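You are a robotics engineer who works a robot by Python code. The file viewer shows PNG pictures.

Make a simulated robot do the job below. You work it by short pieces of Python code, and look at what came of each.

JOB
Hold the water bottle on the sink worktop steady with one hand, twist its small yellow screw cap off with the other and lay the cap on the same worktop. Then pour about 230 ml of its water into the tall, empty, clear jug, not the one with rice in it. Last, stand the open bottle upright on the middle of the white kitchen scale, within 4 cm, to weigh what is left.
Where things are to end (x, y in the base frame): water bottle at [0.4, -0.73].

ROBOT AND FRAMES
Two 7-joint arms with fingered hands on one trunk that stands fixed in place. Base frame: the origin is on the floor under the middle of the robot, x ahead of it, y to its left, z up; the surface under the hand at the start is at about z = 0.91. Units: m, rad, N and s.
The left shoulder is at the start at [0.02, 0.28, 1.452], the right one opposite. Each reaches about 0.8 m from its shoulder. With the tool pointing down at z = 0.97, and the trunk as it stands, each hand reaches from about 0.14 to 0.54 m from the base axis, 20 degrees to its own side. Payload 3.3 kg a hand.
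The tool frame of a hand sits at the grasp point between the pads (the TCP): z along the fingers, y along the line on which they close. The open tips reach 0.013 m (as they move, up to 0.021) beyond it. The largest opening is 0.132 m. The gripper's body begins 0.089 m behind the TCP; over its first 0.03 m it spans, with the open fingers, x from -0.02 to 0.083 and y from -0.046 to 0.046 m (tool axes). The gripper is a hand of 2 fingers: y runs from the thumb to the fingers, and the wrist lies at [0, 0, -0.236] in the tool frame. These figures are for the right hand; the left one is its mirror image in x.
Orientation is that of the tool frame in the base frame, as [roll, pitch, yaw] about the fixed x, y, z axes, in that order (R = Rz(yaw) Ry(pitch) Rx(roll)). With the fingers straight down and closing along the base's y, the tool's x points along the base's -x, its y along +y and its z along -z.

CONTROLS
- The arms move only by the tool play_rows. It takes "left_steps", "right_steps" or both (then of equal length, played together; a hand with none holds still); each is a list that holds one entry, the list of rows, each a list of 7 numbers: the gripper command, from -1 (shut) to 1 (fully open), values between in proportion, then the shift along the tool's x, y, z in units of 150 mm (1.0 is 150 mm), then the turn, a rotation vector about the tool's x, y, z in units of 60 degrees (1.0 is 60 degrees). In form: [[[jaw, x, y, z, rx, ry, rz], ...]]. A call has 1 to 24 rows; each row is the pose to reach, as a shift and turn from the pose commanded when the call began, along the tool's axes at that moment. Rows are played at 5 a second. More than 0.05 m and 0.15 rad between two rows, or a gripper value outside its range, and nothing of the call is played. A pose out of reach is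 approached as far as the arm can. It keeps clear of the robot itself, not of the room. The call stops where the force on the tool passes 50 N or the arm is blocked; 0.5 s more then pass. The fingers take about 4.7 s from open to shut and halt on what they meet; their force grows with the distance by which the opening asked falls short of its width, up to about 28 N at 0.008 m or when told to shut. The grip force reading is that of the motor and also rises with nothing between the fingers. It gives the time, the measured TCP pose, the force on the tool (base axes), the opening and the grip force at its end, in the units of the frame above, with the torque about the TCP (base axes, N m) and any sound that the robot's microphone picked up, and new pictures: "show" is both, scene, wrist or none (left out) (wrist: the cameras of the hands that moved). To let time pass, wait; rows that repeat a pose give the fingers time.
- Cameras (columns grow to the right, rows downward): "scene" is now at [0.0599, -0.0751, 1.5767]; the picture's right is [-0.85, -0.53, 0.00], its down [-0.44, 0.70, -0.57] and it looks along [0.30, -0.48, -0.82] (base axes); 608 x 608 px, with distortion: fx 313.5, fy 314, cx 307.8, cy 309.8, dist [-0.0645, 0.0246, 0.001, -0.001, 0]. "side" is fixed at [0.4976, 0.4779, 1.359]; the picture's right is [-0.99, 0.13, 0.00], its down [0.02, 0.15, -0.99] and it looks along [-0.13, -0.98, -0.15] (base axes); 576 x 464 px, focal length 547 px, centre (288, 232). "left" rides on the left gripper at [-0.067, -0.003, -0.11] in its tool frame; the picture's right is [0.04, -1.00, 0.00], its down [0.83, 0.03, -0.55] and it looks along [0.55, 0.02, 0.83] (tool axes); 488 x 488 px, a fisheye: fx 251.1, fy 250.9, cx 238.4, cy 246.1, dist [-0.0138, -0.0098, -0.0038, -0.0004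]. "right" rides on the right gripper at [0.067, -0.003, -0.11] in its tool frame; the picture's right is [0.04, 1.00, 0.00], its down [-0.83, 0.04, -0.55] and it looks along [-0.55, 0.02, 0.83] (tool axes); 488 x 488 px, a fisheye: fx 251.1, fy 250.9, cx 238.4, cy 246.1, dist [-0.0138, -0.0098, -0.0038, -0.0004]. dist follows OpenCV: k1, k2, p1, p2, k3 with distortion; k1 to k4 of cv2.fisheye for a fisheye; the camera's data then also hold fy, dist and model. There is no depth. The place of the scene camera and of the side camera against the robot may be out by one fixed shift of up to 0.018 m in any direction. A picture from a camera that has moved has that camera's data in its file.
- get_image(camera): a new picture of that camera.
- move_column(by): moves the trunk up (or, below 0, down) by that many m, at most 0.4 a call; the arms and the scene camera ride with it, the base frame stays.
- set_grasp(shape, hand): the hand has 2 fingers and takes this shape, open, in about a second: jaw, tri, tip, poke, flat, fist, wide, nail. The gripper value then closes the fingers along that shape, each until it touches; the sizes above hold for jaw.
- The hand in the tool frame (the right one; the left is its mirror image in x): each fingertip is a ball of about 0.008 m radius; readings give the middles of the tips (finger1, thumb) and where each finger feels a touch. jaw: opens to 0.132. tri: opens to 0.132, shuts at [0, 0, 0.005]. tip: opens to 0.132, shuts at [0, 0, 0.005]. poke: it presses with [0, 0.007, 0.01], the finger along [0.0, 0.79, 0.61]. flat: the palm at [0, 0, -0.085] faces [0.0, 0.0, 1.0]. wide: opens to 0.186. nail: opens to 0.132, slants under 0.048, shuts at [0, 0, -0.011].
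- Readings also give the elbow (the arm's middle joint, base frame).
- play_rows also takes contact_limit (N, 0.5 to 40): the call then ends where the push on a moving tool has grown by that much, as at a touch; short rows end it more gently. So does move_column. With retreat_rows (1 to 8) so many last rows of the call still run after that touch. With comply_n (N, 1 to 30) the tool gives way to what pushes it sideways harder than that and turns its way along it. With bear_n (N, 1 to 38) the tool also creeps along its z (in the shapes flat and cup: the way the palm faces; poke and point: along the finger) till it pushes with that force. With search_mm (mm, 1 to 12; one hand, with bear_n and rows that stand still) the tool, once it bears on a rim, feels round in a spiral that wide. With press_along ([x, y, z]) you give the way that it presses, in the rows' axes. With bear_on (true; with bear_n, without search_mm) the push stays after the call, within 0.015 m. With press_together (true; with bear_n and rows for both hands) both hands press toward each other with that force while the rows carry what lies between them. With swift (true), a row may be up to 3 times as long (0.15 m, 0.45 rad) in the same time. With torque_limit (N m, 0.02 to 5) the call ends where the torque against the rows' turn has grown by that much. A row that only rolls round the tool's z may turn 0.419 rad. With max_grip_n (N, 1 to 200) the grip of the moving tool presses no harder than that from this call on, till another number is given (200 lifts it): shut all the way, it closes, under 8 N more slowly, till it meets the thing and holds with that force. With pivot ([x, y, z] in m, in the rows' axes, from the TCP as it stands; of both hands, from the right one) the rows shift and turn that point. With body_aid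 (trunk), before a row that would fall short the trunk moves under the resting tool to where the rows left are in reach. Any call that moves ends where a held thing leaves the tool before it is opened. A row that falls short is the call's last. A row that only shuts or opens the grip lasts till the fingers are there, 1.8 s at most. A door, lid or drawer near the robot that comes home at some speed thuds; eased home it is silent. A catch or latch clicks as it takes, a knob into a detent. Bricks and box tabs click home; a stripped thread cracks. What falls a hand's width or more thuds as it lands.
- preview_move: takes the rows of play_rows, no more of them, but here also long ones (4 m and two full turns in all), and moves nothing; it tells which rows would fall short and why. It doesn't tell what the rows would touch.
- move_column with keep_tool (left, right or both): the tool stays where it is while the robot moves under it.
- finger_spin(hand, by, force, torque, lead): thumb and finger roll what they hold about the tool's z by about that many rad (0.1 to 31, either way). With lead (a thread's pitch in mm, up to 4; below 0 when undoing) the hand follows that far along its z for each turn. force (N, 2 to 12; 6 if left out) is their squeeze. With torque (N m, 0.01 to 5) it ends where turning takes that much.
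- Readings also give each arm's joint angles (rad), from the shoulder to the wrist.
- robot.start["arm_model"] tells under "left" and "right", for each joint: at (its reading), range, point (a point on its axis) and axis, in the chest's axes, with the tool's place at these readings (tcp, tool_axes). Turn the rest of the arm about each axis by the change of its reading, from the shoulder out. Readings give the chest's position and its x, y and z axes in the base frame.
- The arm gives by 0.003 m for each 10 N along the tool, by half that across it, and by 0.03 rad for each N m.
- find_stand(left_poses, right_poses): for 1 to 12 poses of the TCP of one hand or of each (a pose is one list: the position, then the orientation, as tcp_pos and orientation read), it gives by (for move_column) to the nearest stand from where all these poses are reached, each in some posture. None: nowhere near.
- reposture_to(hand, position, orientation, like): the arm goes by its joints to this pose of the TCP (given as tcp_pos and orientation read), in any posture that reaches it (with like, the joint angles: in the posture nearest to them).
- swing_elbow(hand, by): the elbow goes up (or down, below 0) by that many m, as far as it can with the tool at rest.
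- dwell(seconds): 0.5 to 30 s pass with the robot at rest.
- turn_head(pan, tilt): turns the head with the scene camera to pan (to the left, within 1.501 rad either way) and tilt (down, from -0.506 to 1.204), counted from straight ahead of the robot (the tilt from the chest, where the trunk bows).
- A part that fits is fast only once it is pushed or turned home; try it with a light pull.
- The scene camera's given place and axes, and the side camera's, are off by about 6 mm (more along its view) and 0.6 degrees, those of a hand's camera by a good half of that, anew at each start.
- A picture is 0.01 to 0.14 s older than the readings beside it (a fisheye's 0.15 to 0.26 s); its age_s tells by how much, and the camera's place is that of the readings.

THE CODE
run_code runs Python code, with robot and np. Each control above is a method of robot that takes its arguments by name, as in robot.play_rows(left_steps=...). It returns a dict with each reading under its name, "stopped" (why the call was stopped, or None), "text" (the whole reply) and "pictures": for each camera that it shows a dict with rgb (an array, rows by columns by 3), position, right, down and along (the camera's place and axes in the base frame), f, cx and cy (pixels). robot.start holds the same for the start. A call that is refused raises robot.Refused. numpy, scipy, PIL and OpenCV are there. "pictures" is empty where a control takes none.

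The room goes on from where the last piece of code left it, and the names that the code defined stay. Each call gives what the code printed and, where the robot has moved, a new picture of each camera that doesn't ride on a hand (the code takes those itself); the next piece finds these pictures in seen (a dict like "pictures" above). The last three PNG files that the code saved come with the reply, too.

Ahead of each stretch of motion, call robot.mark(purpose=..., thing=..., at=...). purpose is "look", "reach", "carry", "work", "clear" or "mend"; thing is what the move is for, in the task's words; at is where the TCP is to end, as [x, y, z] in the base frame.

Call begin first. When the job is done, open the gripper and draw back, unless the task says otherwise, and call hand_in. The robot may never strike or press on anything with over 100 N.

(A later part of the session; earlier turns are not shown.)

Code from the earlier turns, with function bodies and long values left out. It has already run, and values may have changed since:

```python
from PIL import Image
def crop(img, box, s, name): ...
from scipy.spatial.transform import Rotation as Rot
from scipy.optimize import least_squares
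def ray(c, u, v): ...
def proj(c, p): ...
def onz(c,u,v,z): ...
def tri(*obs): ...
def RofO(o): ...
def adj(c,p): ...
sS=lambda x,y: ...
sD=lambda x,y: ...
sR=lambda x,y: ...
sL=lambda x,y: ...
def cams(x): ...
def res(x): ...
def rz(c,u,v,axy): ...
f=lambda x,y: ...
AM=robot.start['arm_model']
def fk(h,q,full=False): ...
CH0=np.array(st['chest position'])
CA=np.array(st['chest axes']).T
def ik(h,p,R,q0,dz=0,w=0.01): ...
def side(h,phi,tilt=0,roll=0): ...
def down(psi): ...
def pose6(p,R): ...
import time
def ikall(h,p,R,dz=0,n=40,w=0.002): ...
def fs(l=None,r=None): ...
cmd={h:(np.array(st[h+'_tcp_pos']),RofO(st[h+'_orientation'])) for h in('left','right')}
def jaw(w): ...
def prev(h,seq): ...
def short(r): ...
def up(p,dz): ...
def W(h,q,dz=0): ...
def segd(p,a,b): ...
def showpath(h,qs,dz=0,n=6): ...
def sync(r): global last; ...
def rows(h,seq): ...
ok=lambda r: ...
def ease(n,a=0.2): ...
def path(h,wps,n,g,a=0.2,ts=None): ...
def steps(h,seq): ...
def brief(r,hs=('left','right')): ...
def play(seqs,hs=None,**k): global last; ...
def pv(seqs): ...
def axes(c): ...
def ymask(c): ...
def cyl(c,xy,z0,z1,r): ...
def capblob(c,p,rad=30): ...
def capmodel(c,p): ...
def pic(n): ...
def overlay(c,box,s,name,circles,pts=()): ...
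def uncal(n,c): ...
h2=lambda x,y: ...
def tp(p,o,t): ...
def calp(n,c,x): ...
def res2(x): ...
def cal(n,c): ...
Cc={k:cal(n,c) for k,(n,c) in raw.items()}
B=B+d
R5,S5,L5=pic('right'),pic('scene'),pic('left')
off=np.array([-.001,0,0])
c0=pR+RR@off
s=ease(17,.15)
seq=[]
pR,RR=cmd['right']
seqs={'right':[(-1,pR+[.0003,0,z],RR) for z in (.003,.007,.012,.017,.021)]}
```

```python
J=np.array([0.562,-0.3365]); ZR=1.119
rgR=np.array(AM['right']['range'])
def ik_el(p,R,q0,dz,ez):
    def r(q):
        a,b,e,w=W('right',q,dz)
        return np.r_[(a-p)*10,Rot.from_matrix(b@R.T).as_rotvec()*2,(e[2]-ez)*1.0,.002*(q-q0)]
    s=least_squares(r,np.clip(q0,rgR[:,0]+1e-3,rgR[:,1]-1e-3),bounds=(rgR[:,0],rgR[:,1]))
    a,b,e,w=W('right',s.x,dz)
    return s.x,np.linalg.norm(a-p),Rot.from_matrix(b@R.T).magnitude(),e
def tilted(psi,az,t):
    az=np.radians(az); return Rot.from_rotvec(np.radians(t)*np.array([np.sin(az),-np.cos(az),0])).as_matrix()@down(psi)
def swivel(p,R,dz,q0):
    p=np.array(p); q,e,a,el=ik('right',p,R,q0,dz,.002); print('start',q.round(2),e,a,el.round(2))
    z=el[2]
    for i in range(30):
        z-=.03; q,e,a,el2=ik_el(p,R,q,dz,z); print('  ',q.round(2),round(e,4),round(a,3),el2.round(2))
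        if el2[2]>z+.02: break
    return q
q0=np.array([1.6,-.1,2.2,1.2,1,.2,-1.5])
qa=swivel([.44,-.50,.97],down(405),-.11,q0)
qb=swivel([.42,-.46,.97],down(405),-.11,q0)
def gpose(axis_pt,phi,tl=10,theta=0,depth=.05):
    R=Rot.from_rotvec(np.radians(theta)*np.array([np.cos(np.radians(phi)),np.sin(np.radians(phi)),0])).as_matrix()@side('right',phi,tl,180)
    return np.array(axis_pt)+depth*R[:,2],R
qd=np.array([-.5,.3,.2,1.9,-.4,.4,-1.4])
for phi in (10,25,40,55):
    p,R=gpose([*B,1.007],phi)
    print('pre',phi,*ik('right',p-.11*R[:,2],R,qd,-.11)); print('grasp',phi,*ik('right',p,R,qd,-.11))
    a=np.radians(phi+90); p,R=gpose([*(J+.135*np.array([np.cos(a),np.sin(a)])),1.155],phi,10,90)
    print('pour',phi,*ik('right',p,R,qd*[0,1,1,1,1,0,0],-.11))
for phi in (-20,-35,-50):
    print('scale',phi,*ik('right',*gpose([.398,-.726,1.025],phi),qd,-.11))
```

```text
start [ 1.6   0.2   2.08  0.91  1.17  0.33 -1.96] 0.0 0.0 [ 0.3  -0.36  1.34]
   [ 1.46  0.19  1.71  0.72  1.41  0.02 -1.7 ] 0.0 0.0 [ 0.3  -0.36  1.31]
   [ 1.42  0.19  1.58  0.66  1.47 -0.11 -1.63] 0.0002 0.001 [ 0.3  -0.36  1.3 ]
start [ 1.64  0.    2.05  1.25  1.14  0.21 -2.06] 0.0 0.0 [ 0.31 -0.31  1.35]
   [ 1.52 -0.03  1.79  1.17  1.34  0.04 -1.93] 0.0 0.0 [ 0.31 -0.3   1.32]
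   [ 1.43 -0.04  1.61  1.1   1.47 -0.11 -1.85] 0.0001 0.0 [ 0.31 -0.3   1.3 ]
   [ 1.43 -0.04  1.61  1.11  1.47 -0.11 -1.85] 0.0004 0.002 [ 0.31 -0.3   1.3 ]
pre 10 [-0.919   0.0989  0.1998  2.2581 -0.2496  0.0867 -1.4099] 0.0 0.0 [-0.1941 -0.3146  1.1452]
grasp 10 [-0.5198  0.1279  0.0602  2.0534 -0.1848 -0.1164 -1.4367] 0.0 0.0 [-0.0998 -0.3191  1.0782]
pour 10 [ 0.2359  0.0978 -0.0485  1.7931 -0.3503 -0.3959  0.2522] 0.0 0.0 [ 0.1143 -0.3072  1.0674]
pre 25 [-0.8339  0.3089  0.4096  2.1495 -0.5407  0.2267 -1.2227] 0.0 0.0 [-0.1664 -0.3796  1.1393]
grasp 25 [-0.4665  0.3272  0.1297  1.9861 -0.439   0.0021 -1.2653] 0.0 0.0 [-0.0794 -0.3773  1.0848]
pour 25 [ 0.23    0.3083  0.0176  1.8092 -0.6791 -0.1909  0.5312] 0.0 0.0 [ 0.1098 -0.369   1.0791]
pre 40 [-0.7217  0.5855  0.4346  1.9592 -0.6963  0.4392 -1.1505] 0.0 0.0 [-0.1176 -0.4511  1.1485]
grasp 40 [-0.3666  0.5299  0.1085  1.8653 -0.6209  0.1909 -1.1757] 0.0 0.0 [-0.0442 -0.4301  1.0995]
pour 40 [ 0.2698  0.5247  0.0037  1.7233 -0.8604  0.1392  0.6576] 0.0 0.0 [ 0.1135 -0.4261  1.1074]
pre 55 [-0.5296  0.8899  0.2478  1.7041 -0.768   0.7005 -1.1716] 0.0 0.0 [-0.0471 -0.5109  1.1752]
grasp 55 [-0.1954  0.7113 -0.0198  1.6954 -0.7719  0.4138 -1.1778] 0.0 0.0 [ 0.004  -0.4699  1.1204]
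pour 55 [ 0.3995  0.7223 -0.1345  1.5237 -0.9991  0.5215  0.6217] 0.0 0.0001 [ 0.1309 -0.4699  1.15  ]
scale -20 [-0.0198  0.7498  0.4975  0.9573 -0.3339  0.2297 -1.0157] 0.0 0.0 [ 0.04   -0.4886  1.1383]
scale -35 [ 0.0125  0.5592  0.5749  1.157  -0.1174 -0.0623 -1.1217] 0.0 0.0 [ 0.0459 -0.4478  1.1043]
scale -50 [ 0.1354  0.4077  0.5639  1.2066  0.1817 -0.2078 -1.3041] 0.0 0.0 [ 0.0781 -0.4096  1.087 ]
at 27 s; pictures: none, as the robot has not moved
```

```python
def jac(q,dz):
    a,b,e,w=W('right',q,dz); Jm=np.zeros((6,7)); je=np.zeros(7)
    for i in range(7):
        d=q.copy(); d[i]+=1e-4; a2,b2,e2,_=W('right',d,dz); M=b2@b.T
        Jm[:3,i]=(a2-a)/1e-4; Jm[3:,i]=np.array([M[2,1]-M[1,2],M[0,2]-M[2,0],M[1,0]-M[0,1]])/2e-4; je[i]=(e2[2]-e[2])/1e-4
    return a,b,e,Jm,je
mA=AM['right']; AX=np.array(mA['axis']); AX/=np.linalg.norm(AX,axis=1)[:,None]; PT=np.array(mA['point']); AT=np.array(mA['at'])
KX=[np.array([[0,-a[2],a[1]],[a[2],0,-a[0]],[-a[1],a[0],0]]) for a in AX]; KX2=[k@k for k in KX]; TA=np.array(mA['tool_axes']).T; TC=np.array(mA['tcp'])
def fj(q,dz):
    R=CA.copy(); t=CH0+[0,0,dz]; pts=np.zeros((7,3)); ax=np.zeros((7,3))
    for i in range(7):
        pts[i]=R@PT[i]+t; ax[i]=R@AX[i]; d=q[i]-AT[i]
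        R=R@(np.eye(3)+np.sin(d)*KX[i]+(1-np.cos(d))*KX2[i]); t=pts[i]-R@PT[i]
    p=R@TC+t
    return p,R@TA,pts,np.r_[np.cross(ax,p-pts).T,ax.T]
def walk(p,R,dz,q):
    out=[q]; nprev=None
    for i in range(120):
        a,b,pts,Jm=fj(q,dz); n=np.linalg.svd(Jm)[2][-1]
        if (nprev is None and n[2]>0) or (nprev is not None and n@nprev<0): n=-n
        nprev=n; q=q+.1*n
        for k in range(2):
            a,b,pts,Jm=fj(q,dz); M=R@b.T
            q=q+np.linalg.pinv(Jm)@np.r_[p-a,np.array([M[2,1]-M[1,2],M[0,2]-M[2,0],M[1,0]-M[0,1]])/2]
        out.append(q)
        if q[2]<.4: break
    return np.array(out)
t=time.time(); resl=[]
for p in ([.40,-.42,1.0],[.40,-.48,1.0],[.36,-.45,1.0],[.34,-.50,1.0],[.30,-.45,1.0],[.42,-.55,1.0],[.36,-.55,1.0],[.40,-.48,1.08]):
  for az in (-50,-30,-10,10,30):
    for tl in (20,35,50,70):
        R=tilted(180+az,az,tl); q,e,a,el=ik('right',p,R,np.array([1.6,.1,2.1,1.6,.7,-.3,1]),-.11,.002)
        if e>.001: continue
        Q=walk(np.array(p),R,-.11,q); mg=np.minimum(Q-rgR[:,0],rgR[:,1]-Q)[:,:6].min(0)
        resl.append((mg.min(),p,az,tl,mg.round(2),q.round(2),Q[-1].round(2)))
resl.sort(key=lambda r:-r[0])
for r_ in resl[:45]: print(*r_[1:])
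print(time.time()-t)
```

```text
[0.42, -0.55, 1.0] -30 50 [0.98 0.01 0.1  0.55 0.94 0.81] [ 1.79  0.12  2.47  1.96  0.41 -0.95  1.86] [-0.17  0.59  0.37  1.95 -0.52 -1.05  5.76]
[0.36, -0.55, 1.0] -30 50 [ 0.61 -0.    0.23  0.38  0.43  0.67] [ 1.71  0.23  2.34  2.11  0.94 -1.12  1.39] [-0.54  0.8   0.4   2.13 -0.43 -0.96  6.05]
[0.34, -0.5, 1.0] -30 50 [ 0.65 -0.04  0.07  0.22  0.1   0.67] [ 1.46 -0.1   2.13  2.27  1.25 -1.32  1.5 ] [-0.5   0.46  0.4   2.29 -0.29 -1.11  5.62]
[0.42, -0.55, 1.0] -50 50 [ 1.23 -0.13  0.    0.59  0.43  1.05] [ 1.74 -0.16  2.57  1.92 -0.18 -0.63  2.72] [ 0.3  -0.1   0.4   1.86  1.04 -0.95  3.95]
[0.36, -0.55, 1.0] -50 50 [ 1.26 -0.16  0.    0.39  0.38  0.96] [ 1.69 -0.16  2.57  2.12 -0.25 -0.85  2.82] [ 0.11 -0.08  0.38  2.09  1.09 -1.05  3.93]
[0.42, -0.55, 1.0] -50 35 [ 1.14  0.07  0.2   0.68 -0.22  0.87] [ 1.83 -0.08  2.37  1.83  0.32 -0.36  2.41] [ 0.59  0.06  0.39  1.63  1.69 -1.14  3.36]
[0.4, -0.48, 1.0] -30 50 [ 1.1  -0.25  0.    0.35  1.09  0.83] [ 1.73 -0.21  2.57  2.16 -0.02 -1.07  2.43] [-0.05 -0.09  0.4   2.16  0.35 -1.18  4.41]
[0.42, -0.55, 1.0] -10 50 [ 0.79  0.2   0.22  0.64 -0.3   0.46] [ 1.73  0.43  2.34  1.78  1.16 -0.79  0.98] [-0.36  0.91  0.39  1.85 -0.66 -0.54  5.92]
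[0.4, -0.48, 1.0] -50 35 [ 1.08 -0.19  0.07  0.48 -0.34  1.09] [ 1.88 -0.29  2.49  2.03  0.2  -0.43  2.56] [ 0.57 -0.17  0.39  1.88  1.81 -0.92  3.16]
[0.42, -0.55, 1.0] -30 35 [ 1.16  0.22  0.31  0.67 -0.38  0.49] [ 1.81  0.05  2.26  1.84  0.67 -0.53  1.88] [ 0.52  0.23  0.35  1.63  1.85 -1.52  2.96]
[0.42, -0.55, 1.0] 30 50 [ 1.35  0.63  0.04  0.43 -0.39 -0.29] [ 1.57  0.86  2.52  0.97  1.42 -0.07  0.72] [ 0.2   0.96  0.42  0.99 -1.39 -0.03  5.02]
[0.36, -0.45, 1.0] -50 35 [ 1.07 -0.32  0.    0.3  -0.42  1.2 ] [ 1.9  -0.39  2.56  2.21  0.14 -0.55  2.65] [ 0.5  -0.29  0.4   2.13  1.89 -0.81  2.99]
[0.42, -0.55, 1.0] 30 20 [ 1.19  0.77  0.35  0.45 -0.47  0.21] [1.78 0.47 2.21 1.16 1.16 0.16 0.97] [ 1.07  0.53  0.39  0.49  1.94 -1.8   1.62]
[0.42, -0.55, 1.0] -50 20 [ 1.1   0.29  0.28  0.91 -0.55  0.77] [1.87 0.06 2.29 1.61 0.59 0.02 2.32] [ 0.87  0.23  0.4   1.17  2.02 -1.23  3.04]
[0.42, -0.55, 1.0] 30 35 [ 1.22  0.9   0.25  0.31 -0.57 -0.21] [1.75 0.66 2.32 1.16 1.26 0.03 0.79] [ 0.99  0.64  0.38  0.34  2.03 -2.22  1.39]
[0.4, -0.42, 1.0] -30 35 [ 1.06 -0.26  0.04  0.34 -0.59  0.96] [ 1.91 -0.33  2.52  2.17  0.35 -0.67  2.19] [ 0.53 -0.21  0.37  2.05  2.06 -1.04  2.62]
[0.36, -0.55, 1.0] -50 35 [ 1.15  0.07  0.26  0.46 -0.71  0.82] [ 1.82 -0.09  2.31  2.05  0.43 -0.57  2.31] [ 0.5   0.15  0.4   1.85  2.18 -1.19  2.84]
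[0.4, -0.48, 1.08] -50 35 [ 0.87 -0.18  0.2   0.37 -0.76  1.29] [ 2.1  -0.36  2.37  2.15  0.38 -0.29  2.42] [ 0.82 -0.08  0.36  1.99  2.22 -0.72  2.68]
[0.3, -0.45, 1.0] -50 35 [ 1.13 -0.31  0.02  0.1  -0.77  1.22] [ 1.84 -0.4   2.54  2.41  0.17 -0.79  2.64] [ 0.39 -0.19  0.36  2.41  2.24 -0.79  2.64]
[0.4, -0.42, 1.0] -50 20 [ 0.99 -0.16  0.09  0.56 -0.78  1.16] [ 1.98 -0.3   2.48  1.95  0.45 -0.1   2.5 ] [ 0.77 -0.13  0.37  1.68  2.24 -0.84  2.88]
[0.34, -0.5, 1.0] -50 35 [ 1.15 -0.11  0.19  0.3  -0.8   1.01] [ 1.82 -0.25  2.38  2.22  0.36 -0.66  2.43] [ 0.46  0.01  0.37  2.1   2.27 -1.    2.72]
[0.42, -0.55, 1.0] -30 20 [ 1.12  0.37  0.36  0.91 -0.82  0.53] [ 1.84  0.12  2.21  1.6   0.77 -0.08  1.93] [ 0.88  0.35  0.36  1.06  2.28 -1.47  2.43]
[0.42, -0.55, 1.0] 10 20 [ 1.16  0.62  0.39  0.54 -0.83  0.24] [1.81 0.34 2.17 1.39 1.05 0.01 1.22] [ 1.04  0.51  0.39  0.57  2.29 -1.77  1.61]
[0.4, -0.48, 1.0] -50 20 [ 1.05  0.04  0.22  0.65 -0.84  0.99] [ 1.91 -0.16  2.34  1.86  0.55 -0.1   2.38] [ 0.8   0.07  0.39  1.51  2.31 -1.02  2.77]
[0.36, -0.55, 1.0] 30 50 [ 1.2   1.12  0.04 -0.33 -0.87 -0.74] [1.77 1.   2.53 1.28 1.34 0.11 0.39] [ 1.01  0.85  0.34 -0.29  2.06 -2.75  0.88]
[0.4, -0.48, 1.0] -30 35 [ 1.12 -0.02  0.22  0.43 -0.93  0.74] [ 1.84 -0.15  2.35  2.08  0.57 -0.66  1.97] [ 0.56  0.08  0.39  1.87  2.4  -1.27  2.33]
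[0.4, -0.42, 1.0] 10 70 [ 1.22  0.12  0.63  0.55 -1.   -0.72] [ 1.01 -0.27  1.93  1.96  0.58 -2.    2.14] [ 0.07  0.25  0.37  1.65  2.47 -2.72  1.9 ]
[0.36, -0.45, 1.0] -50 20 [ 1.02 -0.08  0.2   0.44 -1.05  1.16] [ 1.94 -0.25  2.37  2.08  0.55 -0.23  2.36] [ 0.7   0.02  0.38  1.85  2.51 -0.85  2.53]
[0.4, -0.48, 1.08] -10 70 [ 1.3   0.06  0.62  0.26 -1.05 -0.1 ] [ 1.26 -0.31  1.94  2.25  0.54 -1.82  2.34] [ 0.15  0.27  0.39  2.14  2.51 -2.11  2.23]
[0.42, -0.55, 1.0] -10 20 [ 1.14  0.49  0.39  0.72 -1.05  0.32] [ 1.83  0.22  2.17  1.53  0.93 -0.07  1.55] [ 0.97  0.47  0.39  0.75  2.52 -1.69  1.77]
[0.4, -0.42, 1.0] -30 20 [ 1.02 -0.08  0.19  0.52 -1.06  1.02] [ 1.94 -0.26  2.38  1.99  0.63 -0.24  2.07] [ 0.75 -0.    0.37  1.71  2.52 -0.99  2.25]
[0.4, -0.48, 1.08] -50 20 [ 0.86  0.04  0.33  0.57 -1.09  1.23] [ 2.11 -0.22  2.23  1.94  0.65  0.06  2.32] [ 1.    0.14  0.36  1.6   2.56 -0.78  2.47]
[0.36, -0.55, 1.0] 30 35 [ 1.09  0.93  0.28 -0.31 -1.21 -0.39] [1.87 0.73 2.28 1.43 1.24 0.06 0.5 ] [ 1.18  0.83  0.34 -0.27  2.34 -2.4   0.81]
[0.4, -0.48, 1.08] -30 50 [ 1.02 -0.09  0.26  0.18 -1.24  0.87] [ 1.95 -0.25  2.3   2.33  0.59 -0.97  1.93] [ 0.58  0.12  0.38  2.27  2.71 -1.14  1.98]
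[0.4, -0.48, 1.0] -30 20 [ 1.08  0.13  0.31  0.63 -1.26  0.81] [ 1.89 -0.1   2.26  1.88  0.73 -0.21  1.95] [ 0.78  0.23  0.4   1.47  2.73 -1.19  2.  ]
[0.36, -0.55, 1.0] 30 20 [ 1.11  0.75  0.41 -0.08 -1.28 -0.02] [1.86 0.47 2.16 1.47 1.15 0.1  0.7 ] [ 1.21  0.73  0.35 -0.04  2.59 -2.03  0.76]
[0.42, -0.55, 1.0] -10 70 [ 1.36  0.45  0.55  0.79 -1.29 -0.91] [ 1.16  0.05  2.02  1.73  0.94 -1.69  1.83] [ 0.21  0.47  0.34  1.19  2.75 -2.92  1.92]
[0.36, -0.45, 1.0] -30 35 [ 1.13 -0.1   0.19  0.25 -1.31  0.9 ] [ 1.84 -0.23  2.37  2.27  0.61 -0.81  1.93] [ 0.47  0.09  0.39  2.16  2.78 -1.11  1.96]
[0.36, -0.55, 1.0] -10 70 [ 1.09  0.4   0.55  0.64 -1.34 -0.91] [ 1.03  0.02  2.01  1.88  0.76 -1.91  2.05] [-0.06  0.52  0.35  1.45  2.8  -2.92  2.08]
[0.36, -0.45, 1.0] -10 70 [ 1.08  0.08  0.3   0.38 -1.34 -0.49] [ 1.2  -0.19  2.27  2.13  0.7  -1.95  1.88] [-0.07  0.18  0.4   1.92  2.81 -2.5   1.89]
[0.34, -0.5, 1.0] -10 70 [ 0.99  0.23  0.43  0.46 -1.35 -0.69] [ 1.07 -0.09  2.14  2.06  0.67 -2.    2.03] [-0.16  0.37  0.39  1.78  2.82 -2.7   2.04]
[0.4, -0.48, 1.0] -10 70 [ 1.22  0.21  0.41  0.53 -1.36 -0.6 ] [ 1.22 -0.14  2.16  1.98  0.81 -1.8   1.84] [ 0.07  0.3   0.34  1.66  2.83 -2.61  1.91]
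[0.36, -0.55, 1.0] -50 20 [ 1.09  0.27  0.36  0.66 -1.37  0.76] [ 1.88  0.04  2.21  1.85  0.67 -0.16  2.18] [ 0.74  0.41  0.4   1.38  2.83 -1.25  2.16]
[0.3, -0.45, 1.0] -50 20 [ 1.06 -0.05  0.27  0.22 -1.4   1.34] [ 1.91 -0.25  2.29  2.3   0.67 -0.42  2.2 ] [ 0.55  0.16  0.37  2.21  2.86 -0.66  2.18]
[0.4, -0.42, 1.0] -10 70 [ 1.22  0.03  0.21  0.42 -1.41 -0.42] [ 1.34 -0.21  2.36  2.09  0.81 -1.81  1.65] [ 0.07  0.1   0.36  1.86  2.87 -2.43  1.75]
14.53597116470337
at 27 s; pictures: none, as the robot has not moved
```

```python
def clear_b(q,dz):
    p,R,pts,_=fj(q,dz); ch=[pts[1],pts[3],pts[4],pts[5],p]; m=9
    for a,b in zip(ch[:-1],ch[1:]):
        for z in (1.0,1.05,1.126): m=min(m,segd(np.array([*B,z]),a,b))
    return m
t=time.time(); resl=[]; DZ=-.07
for p in ([.42,-.55,.98],[.45,-.58,.98],[.40,-.60,.99],[.36,-.58,.99],[.33,-.6,.99],[.36,-.65,.99],[.42,-.65,.99],[.3,-.55,.98],[.36,-.52,.97]):
  for az in (-55,-45,-35,-25):
    for tl in (42,50,58,66):
        R=tilted(180+az,az,tl); q,e,a,el=ik('right',p,R,np.array([1.6,.1,2.1,1.6,.7,-.3,1]),DZ,.002)
        if e>.001: continue
        Q=walk(np.array(p),R,DZ,q); mg=np.minimum(Q-rgR[:,0],rgR[:,1]-Q)[:,[0,1,3,4,5]].min(0)
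        resl.append((mg.min(),p,az,tl,mg.round(2),q.round(2),Q[-1].round(2),round(min(clear_b(x,DZ) for x in Q[::2]),3)))
resl.sort(key=lambda r:-r[0])
for r_ in resl[:50]: print(*r_[1:])
print(time.time()-t)
```

```text
[0.42, -0.65, 0.99] -25 42 [1.1  0.45 1.04 0.63 0.76] [ 1.58  0.44  2.32  1.41  0.73 -0.61  1.72] [-0.05  0.82  0.39  1.4  -0.76 -0.65  5.77] 0.137
[0.42, -0.65, 0.99] -25 66 [0.89 0.44 1.06 0.58 0.74] [ 1.39  0.52  2.57  1.41  0.63 -1.18  1.6 ] [-0.26  0.6   0.38  1.46 -0.13 -0.26  5.4 ] 0.139
[0.36, -0.65, 0.99] -25 50 [0.56 0.41 0.85 0.46 0.66] [ 1.49  0.54  2.33  1.58  0.99 -0.94  1.39] [-0.59  0.93  0.4   1.66 -0.33 -0.44  5.93] 0.132
[0.42, -0.65, 0.99] -25 58 [0.9  0.41 1.01 0.74 0.82] [ 1.48  0.5   2.48  1.45  0.68 -1.    1.6 ] [-0.25  0.7   0.37  1.49 -0.28 -0.42  5.54] 0.131
[0.42, -0.65, 0.99] -25 50 [0.97 0.4  1.01 0.76 0.83] [ 1.54  0.46  2.39  1.45  0.7  -0.82  1.66] [-0.18  0.76  0.39  1.48 -0.51 -0.55  5.66] 0.13
[0.36, -0.65, 0.99] -25 42 [0.61 0.42 0.86 0.39 0.63] [ 1.58  0.52  2.29  1.57  0.92 -0.72  1.46] [-0.54  1.07  0.38  1.62 -0.56 -0.46  6.13] 0.14
[0.42, -0.65, 0.99] -35 42 [1.14 0.38 1.   0.81 0.85] [ 1.62  0.35  2.38  1.49  0.5  -0.59  1.95] [-0.02  0.74  0.38  1.47 -0.66 -0.85  5.82] 0.128
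[0.36, -0.65, 0.99] -25 58 [0.57 0.46 0.86 0.38 0.62] [ 1.35  0.51  2.35  1.54  1.04 -1.18  1.4 ] [-0.58  0.79  0.39  1.65 -0.14 -0.35  5.72] 0.141
[0.36, -0.65, 0.99] -35 42 [0.74 0.35 0.81 0.65 0.75] [ 1.62  0.42  2.34  1.66  0.67 -0.74  1.74] [-0.41  0.95  0.39  1.67 -0.62 -0.71  6.16] 0.128
[0.42, -0.65, 0.99] -45 42 [1.2  0.33 0.99 0.86 0.88] [ 1.64  0.27  2.44  1.52  0.28 -0.51  2.2 ] [ 0.05  0.6   0.39  1.51 -0.43 -1.06  5.66] 0.122
[0.42, -0.65, 0.99] -35 50 [1.03 0.31 0.96 1.09 0.99] [ 1.6   0.39  2.5   1.54  0.37 -0.79  1.91] [-0.12  0.64  0.39  1.54 -0.36 -0.77  5.59] 0.123
[0.36, -0.65, 0.99] -35 58 [0.68 0.3  0.8  0.75 0.79] [ 1.54  0.54  2.57  1.69  0.58 -1.13  1.59] [-0.47  0.65  0.38  1.72 -0.06 -0.58  5.6 ] 0.126
[0.36, -0.65, 0.99] -35 50 [0.67 0.3  0.79 0.86 0.83] [ 1.6   0.47  2.45  1.7   0.61 -0.95  1.67] [-0.48  0.82  0.38  1.72 -0.3  -0.68  5.9 ] 0.125
[0.36, -0.65, 0.99] -45 42 [0.87 0.3  0.79 0.84 0.82] [ 1.66  0.33  2.41  1.71  0.38 -0.7   2.05] [-0.28  0.84  0.37  1.69 -0.63 -0.93  6.19] 0.124
[0.42, -0.65, 0.99] -35 66 [0.98 0.3  1.   0.81 0.91] [ 1.3   0.2   2.57  1.5  -0.42 -1.1   2.75] [-0.18  0.44  0.39  1.52  0.03 -0.43  5.24] 0.124
[0.42, -0.65, 0.99] -35 58 [0.98 0.29 0.96 1.09 0.99] [ 1.52  0.36  2.57  1.55  0.18 -0.99  2.06] [-0.18  0.56  0.36  1.56 -0.11 -0.63  5.42] 0.121
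[0.42, -0.65, 0.99] -55 42 [1.33 0.29 1.01 0.74 0.85] [ 1.63  0.2   2.48  1.5   0.11 -0.39  2.45] [ 0.22  0.33  0.4   1.48  0.38 -1.15  4.87] 0.116
[0.4, -0.6, 0.99] -25 66 [0.79 0.27 0.84 0.35 0.61] [ 1.4   0.43  2.57  1.62  0.77 -1.35  1.45] [-0.36  0.47  0.39  1.67 -0.07 -0.36  5.32] 0.127
[0.4, -0.6, 0.99] -25 42 [0.95 0.27 0.8  0.57 0.71] [ 1.61  0.31  2.33  1.67  0.75 -0.76  1.64] [-0.21  0.78  0.39  1.67 -0.75 -0.75  5.92] 0.123
[0.4, -0.6, 0.99] -25 58 [0.8  0.26 0.79 0.61 0.73] [ 1.5   0.42  2.5   1.67  0.77 -1.15  1.46] [-0.36  0.57  0.39  1.72 -0.22 -0.54  5.47] 0.123
[0.36, -0.65, 0.99] -55 42 [0.99 0.25 0.8  0.76 0.79] [ 1.66  0.24  2.46  1.71  0.16 -0.6   2.36] [-0.16  0.67  0.38  1.7  -0.47 -1.17  6.01] 0.12
[0.42, -0.65, 0.99] -45 50 [1.14 0.25 0.95 1.23 1.06] [ 1.61  0.28  2.57  1.57  0.06 -0.7   2.25] [-0.01  0.45  0.4   1.57 -0.04 -0.94  5.28] 0.115
[0.45, -0.58, 0.98] -25 42 [1.19 0.24 0.93 0.8  0.84] [ 1.6   0.22  2.4   1.55  0.54 -0.67  1.87] [ 0.04  0.6   0.36  1.54 -0.66 -0.89  5.64] 0.113
[0.4, -0.6, 0.99] -25 50 [0.83 0.23 0.78 0.72 0.77] [ 1.57  0.36  2.41  1.69  0.74 -0.97  1.57] [-0.32  0.71  0.38  1.72 -0.43 -0.67  5.72] 0.122
[0.36, -0.58, 0.99] -25 50 [0.6  0.21 0.62 0.43 0.66] [ 1.5   0.36  2.36  1.83  1.03 -1.1   1.33] [-0.55  0.75  0.38  1.89 -0.31 -0.67  5.8 ] 0.125
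[0.36, -0.65, 0.99] -25 66 [0.62 0.46 0.92 0.21 0.54] [ 1.24  0.49  2.4   1.49  0.98 -1.39  1.47] [-0.54  0.65  0.39  1.59 -0.02 -0.2   5.54] 0.16
[0.36, -0.65, 0.99] -45 50 [0.81 0.21 0.76 1.29 1.01] [ 1.64  0.38  2.57  1.75  0.16 -0.9   2.08] [-0.34  0.65  0.37  1.75 -0.17 -0.91  5.73] 0.122
[0.45, -0.58, 0.98] -25 66 [1.   0.21 0.96 0.66 0.83] [ 1.26  0.07  2.57  1.52 -0.54 -1.17  2.83] [-0.15  0.35  0.37  1.55 -0.08 -0.39  5.13] 0.113
[0.4, -0.6, 0.99] -35 42 [1.01 0.21 0.77 0.8  0.81] [ 1.66  0.23  2.41  1.73  0.46 -0.74  1.95] [-0.14  0.68  0.38  1.71 -0.66 -0.97  5.92] 0.119
[0.42, -0.65, 0.99] -45 58 [1.1  0.2  0.95 1.25 1.17] [ 1.47  0.18  2.57  1.56 -0.22 -0.84  2.59] [-0.05  0.39  0.36  1.57  0.17 -0.75  5.14] 0.112
[0.42, -0.65, 0.99] -55 50 [1.32 0.2  0.97 0.94 1.05] [ 1.58  0.17  2.57  1.54 -0.12 -0.53  2.56] [ 0.16  0.27  0.39  1.51  0.48 -0.96  4.8 ] 0.107
[0.42, -0.65, 0.99] -45 66 [1.09 0.2  0.98 0.88 1.16] [ 1.29  0.09  2.57  1.49 -0.59 -0.85  2.99] [-0.07  0.31  0.36  1.52  0.28 -0.53  5.04] 0.111
[0.36, -0.58, 0.99] -25 58 [0.59 0.23 0.64 0.19 0.58] [ 1.34  0.27  2.32  1.8   1.05 -1.38  1.45] [-0.56  0.6   0.36  1.87 -0.08 -0.54  5.54] 0.126
[0.45, -0.58, 0.98] -25 58 [1.03 0.18 0.91 0.94 0.91] [ 1.49  0.24  2.57  1.6   0.26 -1.08  1.97] [-0.12  0.41  0.38  1.6  -0.2  -0.6   5.23] 0.11
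[0.36, -0.65, 0.99] -45 58 [0.82 0.18 0.77 1.07 0.96] [ 1.43  0.2   2.57  1.74 -0.29 -1.04  2.69] [-0.33  0.48  0.36  1.74  0.14 -0.75  5.37] 0.121
[0.36, -0.58, 0.99] -25 42 [0.68 0.18 0.63 0.34 0.63] [ 1.61  0.33  2.32  1.84  0.91 -0.88  1.44] [-0.47  0.88  0.4   1.86 -0.64 -0.73  6.09] 0.125
[0.45, -0.58, 0.98] -25 50 [1.08 0.18 0.9  1.03 0.95] [ 1.58  0.27  2.52  1.59  0.43 -0.87  1.81] [-0.07  0.52  0.36  1.6  -0.39 -0.77  5.43] 0.111
[0.45, -0.58, 0.98] -35 42 [1.24 0.17 0.92 0.91 0.89] [ 1.63  0.14  2.47  1.59  0.29 -0.61  2.14] [ 0.09  0.41  0.39  1.59 -0.32 -1.08  5.34] 0.105
[0.33, -0.6, 0.99] -35 42 [0.54 0.17 0.57 0.56 0.7 ] [ 1.62  0.33  2.35  1.91  0.75 -0.92  1.64] [-0.61  0.95  0.4   1.92 -0.53 -0.82  6.28] 0.125
[0.33, -0.6, 0.99] -35 50 [0.52 0.16 0.57 0.72 0.74] [ 1.59  0.42  2.47  1.92  0.74 -1.13  1.52] [-0.63  0.74  0.36  1.95 -0.15 -0.79  5.85] 0.127
[0.36, -0.65, 0.99] -55 50 [1.02 0.16 0.77 1.07 0.97] [ 1.59  0.21  2.57  1.74 -0.12 -0.75  2.55] [-0.13  0.38  0.38  1.74  0.3  -1.04  5.15] 0.117
[0.33, -0.6, 0.99] -35 58 [0.57 0.16 0.59 0.34 0.63] [ 1.49  0.47  2.55  1.88  0.85 -1.33  1.36] [-0.58  0.52  0.36  1.92  0.08 -0.65  5.48] 0.125
[0.42, -0.65, 0.99] -55 58 [1.27 0.15 0.98 0.95 1.26] [ 1.45  0.08  2.57  1.52 -0.36 -0.6   2.83] [ 0.12  0.21  0.38  1.51  0.51 -0.74  4.79] 0.101
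[0.4, -0.6, 0.99] -45 42 [1.1  0.15 0.77 0.8  0.81] [ 1.67  0.14  2.48  1.74  0.2  -0.65  2.27] [-0.05  0.46  0.39  1.74 -0.27 -1.19  5.54] 0.113
[0.4, -0.6, 0.99] -35 50 [0.93 0.13 0.74 1.19 0.96] [ 1.65  0.3   2.57  1.77  0.28 -0.94  1.93] [-0.22  0.51  0.4   1.77 -0.26 -0.89  5.51] 0.117
[0.45, -0.58, 0.98] -45 42 [1.34 0.13 0.93 0.8  0.9 ] [ 1.63  0.06  2.52  1.58  0.1  -0.49  2.41] [ 0.24  0.17  0.38  1.56  0.46 -1.11  4.62] 0.095
[0.36, -0.58, 0.99] -35 42 [0.78 0.12 0.59 0.75 0.76] [ 1.66  0.22  2.41  1.9   0.54 -0.89  1.84] [-0.37  0.78  0.36  1.9  -0.64 -0.95  6.14] 0.125
[0.33, -0.6, 0.99] -45 42 [0.71 0.12 0.56 0.86 0.79] [ 1.67  0.24  2.46  1.95  0.33 -0.88  2.07] [-0.44  0.8   0.38  1.94 -0.61 -1.05  6.29] 0.126
[0.4, -0.6, 0.99] -35 58 [0.89 0.12 0.75 0.98 0.89] [ 1.46  0.12  2.57  1.76 -0.19 -1.12  2.53] [-0.26  0.42  0.36  1.76  0.01 -0.72  5.29] 0.116
[0.42, -0.55, 0.98] -25 42 [1.06 0.12 0.74 0.78 0.79] [ 1.62  0.16  2.42  1.75  0.56 -0.8   1.8 ] [-0.1   0.55  0.39  1.73 -0.68 -0.95  5.7 ] 0.113
15.061463356018066
at 27 s; pictures: none, as the robot has not moved
```

```python
# handle: intersect rays with vertical plane through jug axis
def onplane(c,u,v,p,n):
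    o,d=ray(c,u,v); return o+d*((p-o)@n)/(d@n)
for az in (-125,-130,-135):
    a=np.radians(az); e=np.array([np.cos(a),np.sin(a),0]); n=np.array([-e[1],e[0],0]); o=np.array([*J,0])
    f2=lambda c,uv:(lambda p:(round(float((p-o)@e),3),round(float(p[2]),3)))(onplane(c,*uv,o,n))
    print(az,'L2',[f2(Cc['L2'],h2(*uv)) for uv in ((165,153),(205,180),(222,240),(212,310),(190,348))])
    print('    S0',[f2(Cc['S0'],sS(*uv)) for uv in ((355,218),(405,230),(425,270),(415,340),(390,385))])
print('cloth edge',[onz(Cc['R2'],*h2(*uv),.913)[:2] for uv in ((353,217),(338,300),(322,380),(312,440))])
LAY=np.array([.398,-.436])
pL,RL=cmd['left']
seqs={'left':[(jaw(.092),pL,RL)]*15,
      'right':path('right',[([.362,-.325,1.148],down(464)),([.388,-.41,1.10],down(448)),([*LAY,1.0],down(440))],15,-1,a=.25)}
pv(seqs)
print(short(prev('right',seqs['right']+[(-1,[*LAY,.96],down(440)),(-1,[*LAY,.918],down(440))])))
print(short(prev('left',[(0,pL-.06*RL[:,2],RL),(0,pL-.12*RL[:,2],RL),(0,[.36,-.1,1.02],side('left',-75,10)),(0,[.38,0,1.02],side('left',-60,10))])))
```

```text
-125 L2 [(0.081, 1.101), (0.105, 1.072), (0.108, 1.025), (0.086, 0.979), (0.061, 0.962)]
    S0 [(0.076, 1.095), (0.101, 1.077), (0.106, 1.043), (0.089, 0.989), (0.066, 0.957)]
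-130 L2 [(0.079, 1.101), (0.102, 1.072), (0.104, 1.027), (0.084, 0.982), (0.06, 0.964)]
    S0 [(0.076, 1.101), (0.101, 1.084), (0.106, 1.052), (0.089, 0.997), (0.066, 0.963)]
-135 L2 [(0.077, 1.101), (0.099, 1.073), (0.102, 1.028), (0.082, 0.984), (0.059, 0.966)]
    S0 [(0.077, 1.106), (0.101, 1.092), (0.106, 1.06), (0.09, 1.005), (0.067, 0.969)]
cloth edge [array([ 0.2279, -0.3147]), array([ 0.2697, -0.3582]), array([ 0.3106, -0.4059]), array([ 0.3446, -0.4459])]
{'left': (0, 0), 'right': (np.float64(0.025), 0.063)}
every row is in reach
left fingertips at the last pose, as now bent (base frame): [[0.354, -0.325, 0.981], [0.341, -0.326, 0.981]]
right fingertips at the last pose, as now bent (base frame): [[0.418, -0.439, 0.996], [0.377, -0.432, 0.996]]
every row is in reach
left hand would fall short: row 4 (row 4: joint 3, 7 at its end (1 is at the shoulder); short by 0.091 m and 0.227 rad; another posture of the arm reaches the last pose; with body_aid the robot looks for a place from which the row
at 27 s; pictures: scene, side
```

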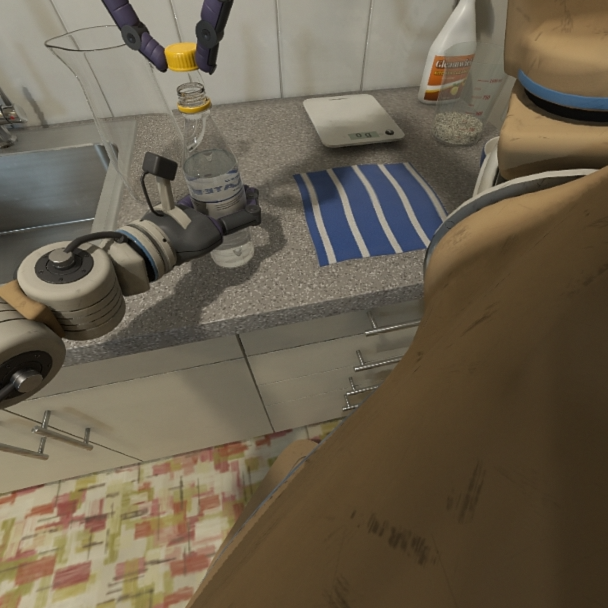

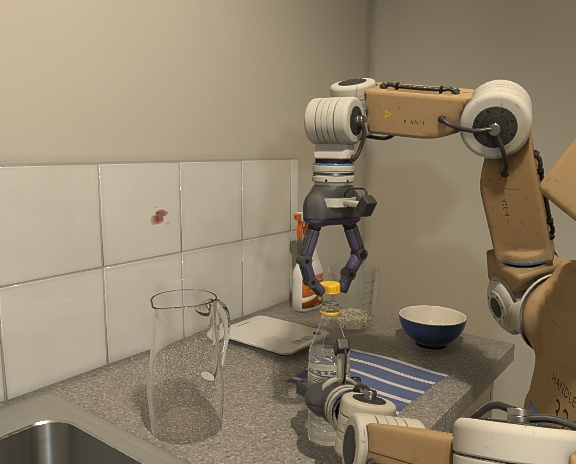

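```python
robot.mark(purpose='carry',thing='yellow screw cap',at=[float(LAY[0]),float(LAY[1]),0.925])
r=play(seqs)
R7,L7=pic('right'),pic('left')
crop(R7['rgb'],(0,0,488,488),2,'a.png'); crop(L7['rgb'],(0,0,488,488),2,'b.png')
pL,RL=cmd['left']
for p,phi,tl in (([.36,-.08,1.0],-88,10),([.38,-.02,1.0],-88,10),([.40,.0,1.0],-88,10),([.40,.0,1.0],-80,10),([.40,.02,1.0],-85,20),([.36,0,1.0],-88,10)):
    print(p,phi,tl,short(prev('left',[(0,pL-.06*RL[:,2],RL),(0,pL-.12*RL[:,2],RL),(0,p,side('left',phi,tl))]))[:120])
```

```text
stopped: None
time: 31.6
left_tcp_pos: [0.35, -0.3223, 0.9831]
left_orientation: [3.136, 1.39, 1.601]
left_force: [0.1, 0.3, -0.3]
left_moment: [0.01, -0.01, -0.03]
left_gripper_width: 0.088
left_grip_force: 0.0
left_fingertips: [[0.0001, 0.0556, 0.0051], [0.0009, -0.0542, 0.0052]]
left_joint angles: [1.656, -0.325, -2.012, 1.234, 0.234, -0.021, -2.965]
left_elbow: [0.3005, 0.1643, 1.1165]
right_tcp_pos: [0.3983, -0.4356, 1.0007]
right_orientation: [3.136, 0.003, 1.401]
right_force: [0.4, 0.1, -0.3]
right_moment: [-0.02, 0.01, 0.0]
right_gripper_width: 0.0248
right_grip_force: 12.6
right_fingertips: [[0.0008, 0.0188, 0.0043], [-0.0002, -0.0213, 0.0045]]
right_touch: [[-0.0012, 0.0149, 0.0049], [0.0001, -0.0148, 0.0048]]
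right_joint angles: [2.456, -0.115, 2.101, 1.593, 1.133, 0.81, -2.838]
right_elbow: [0.2366, -0.2734, 1.3273]
left joints allow a turn about the tool's z of: [0.0, -2.443]
right joints allow a turn about the tool's z of: [6.109, -0.175]
trunk travel left (down, up): [-0.401, 0.36]
chest position: [0.015, -0.0018, 1.1191]
[0.36, -0.08, 1.0] -88 10 left hand would fall short: row 3 (row 3: joint 3, 7 at its end (1 is at the shoulder); short by 0.018 m and 0.0 rad; an
[0.38, -0.02, 1.0] -88 10 left hand would fall short: row 3 (row 3: joint 3, 7 at its end (1 is at the shoulder); short by 0.06 m and 0.017 rad; a
[0.4, 0.0, 1.0] -88 10 left hand would fall short: row 3 (row 3: joint 3, 7 at its end (1 is at the shoulder); short by 0.064 m and 0.0 rad; an
[0.4, 0.0, 1.0] -80 10 left hand would fall short: row 3 (row 3: joint 3, 7 at its end (1 is at the shoulder); short by 0.085 m and 0.07 rad; a
[0.4, 0.02, 1.0] -85 20 every row is in reach
[0.36, 0, 1.0] -88 10 left hand would fall short: row 3 (row 3: joint 3, 7 at its end (1 is at the shoulder); short by 0.102 m and 0.0 rad; an
at 32 s; pictures: scene, side, a.png, b.png
```

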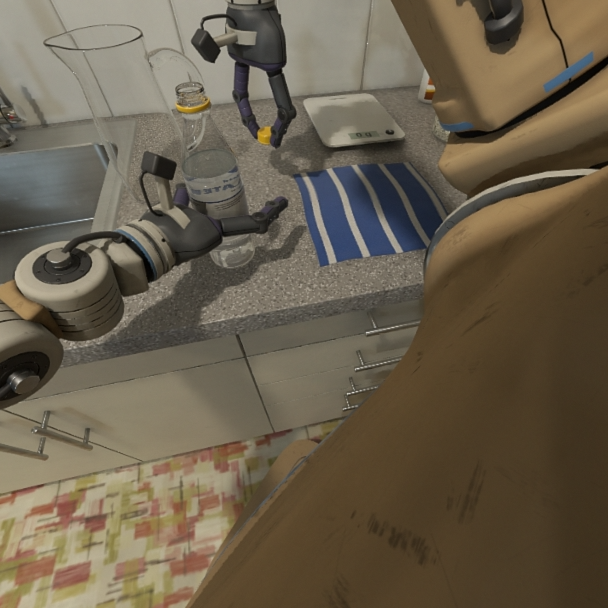

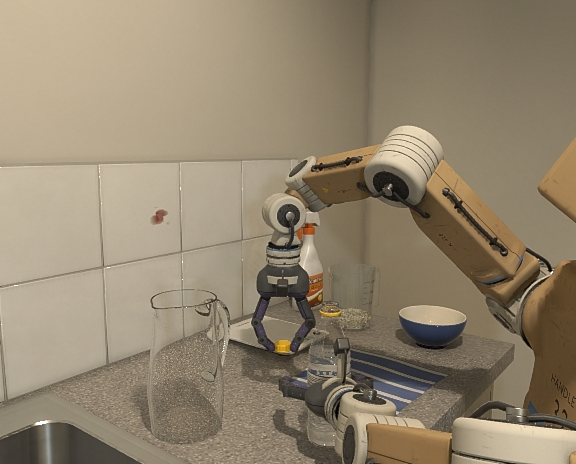

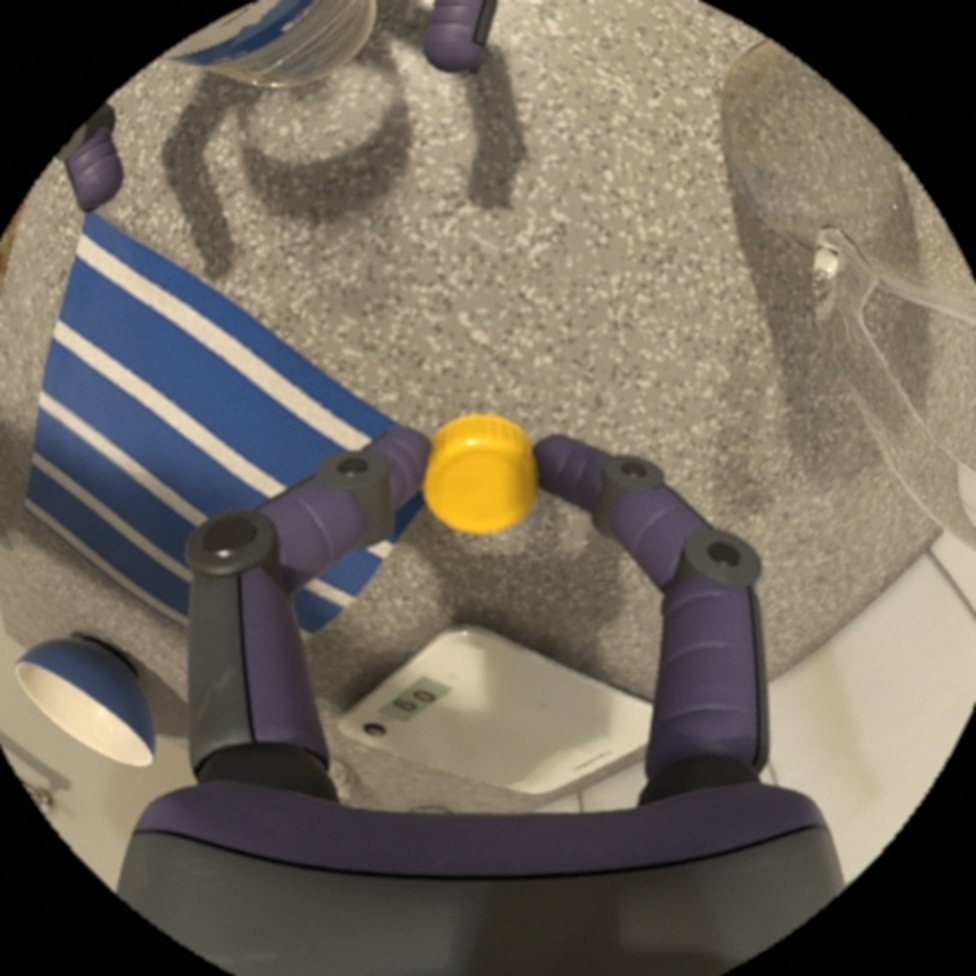

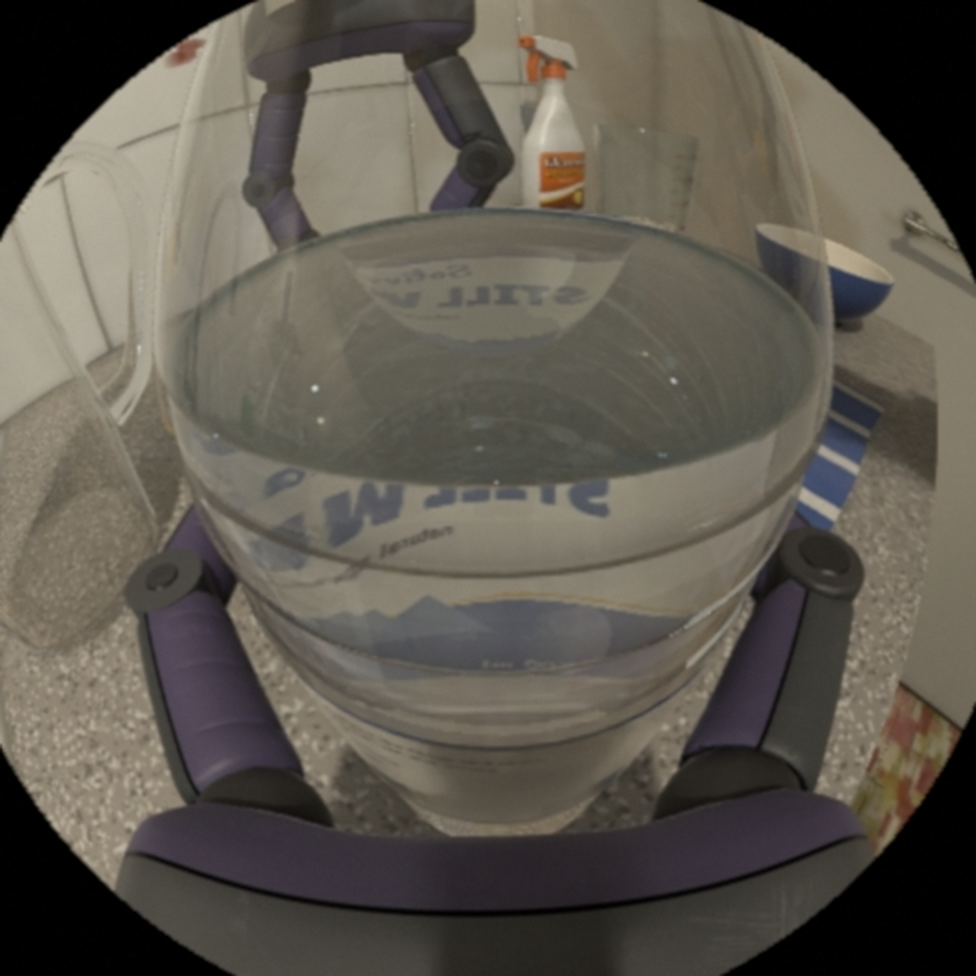

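```python
PK=np.array([.35,.02,1.0]); RK=side('left',-78,32,-5)
seqs={'left':path('left',[(pL-.10*RL[:,2],RL),(PK,RK)],14,jaw(.092),a=.25),
      'right':path('right',[([*LAY,.932],down(440))],14,-1,a=.25)}
if pv(seqs):
    r=play(seqs)
    R7=pic('right'); S7=pic('scene')
    crop(R7['rgb'],(0,0,488,488),2,'a.png'); crop(S7['rgb'],(230,120,330,220),8,'b.png')
```

```text
{'left': (np.float64(0.033), 0.059), 'right': (np.float64(0.006), 0.0)}
every row is in reach
left fingertips at the last pose, as now bent (base frame): [[0.406, 0.029, 0.994], [0.3, 0.002, 1.002]]
right fingertips at the last pose, as now bent (base frame): [[0.418, -0.439, 0.928], [0.378, -0.432, 0.928]]
stopped: None
time: 35.5
left_tcp_pos: [0.3501, 0.0199, 1.0011]
left_orientation: [-3.007, 1.005, 1.939]
left_force: [0.6, 0.4, -0.4]
left_moment: [0.0, 0.02, -0.02]
left_gripper_width: 0.088
left_grip_force: 0.1
left_fingertips: [[0.0001, 0.0556, 0.0051], [0.0009, -0.0542, 0.0052]]
left_joint angles: [2.243, 0.693, -2.199, 2.292, -0.12, 0.002, -2.8]
left_elbow: [0.2343, 0.4469, 1.2434]
right_tcp_pos: [0.3984, -0.4365, 0.9327]
right_orientation: [3.139, 0.003, 1.391]
right_force: [0.4, 0.1, 0.6]
right_moment: [0.0, -0.01, -0.01]
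right_gripper_width: 0.0248
right_grip_force: 12.8
right_fingertips: [[0.0008, 0.0188, 0.0043], [-0.0002, -0.0213, 0.0045]]
right_touch: [[-0.0012, 0.0155, 0.0058], [-0.0014, -0.0149, 0.005]]
right_joint angles: [2.264, -0.148, 2.042, 1.677, 1.134, 0.586, -2.899]
right_elbow: [0.2696, -0.2628, 1.2825]
left joints allow a turn about the tool's z of: [0.175, -5.76]
right joints allow a turn about the tool's z of: [6.109, -0.175]
trunk travel left (down, up): [-0.401, 0.36]
chest position: [0.0146, -0.0004, 1.1181]
at 35 s; pictures: scene, side, a.png, b.png
```

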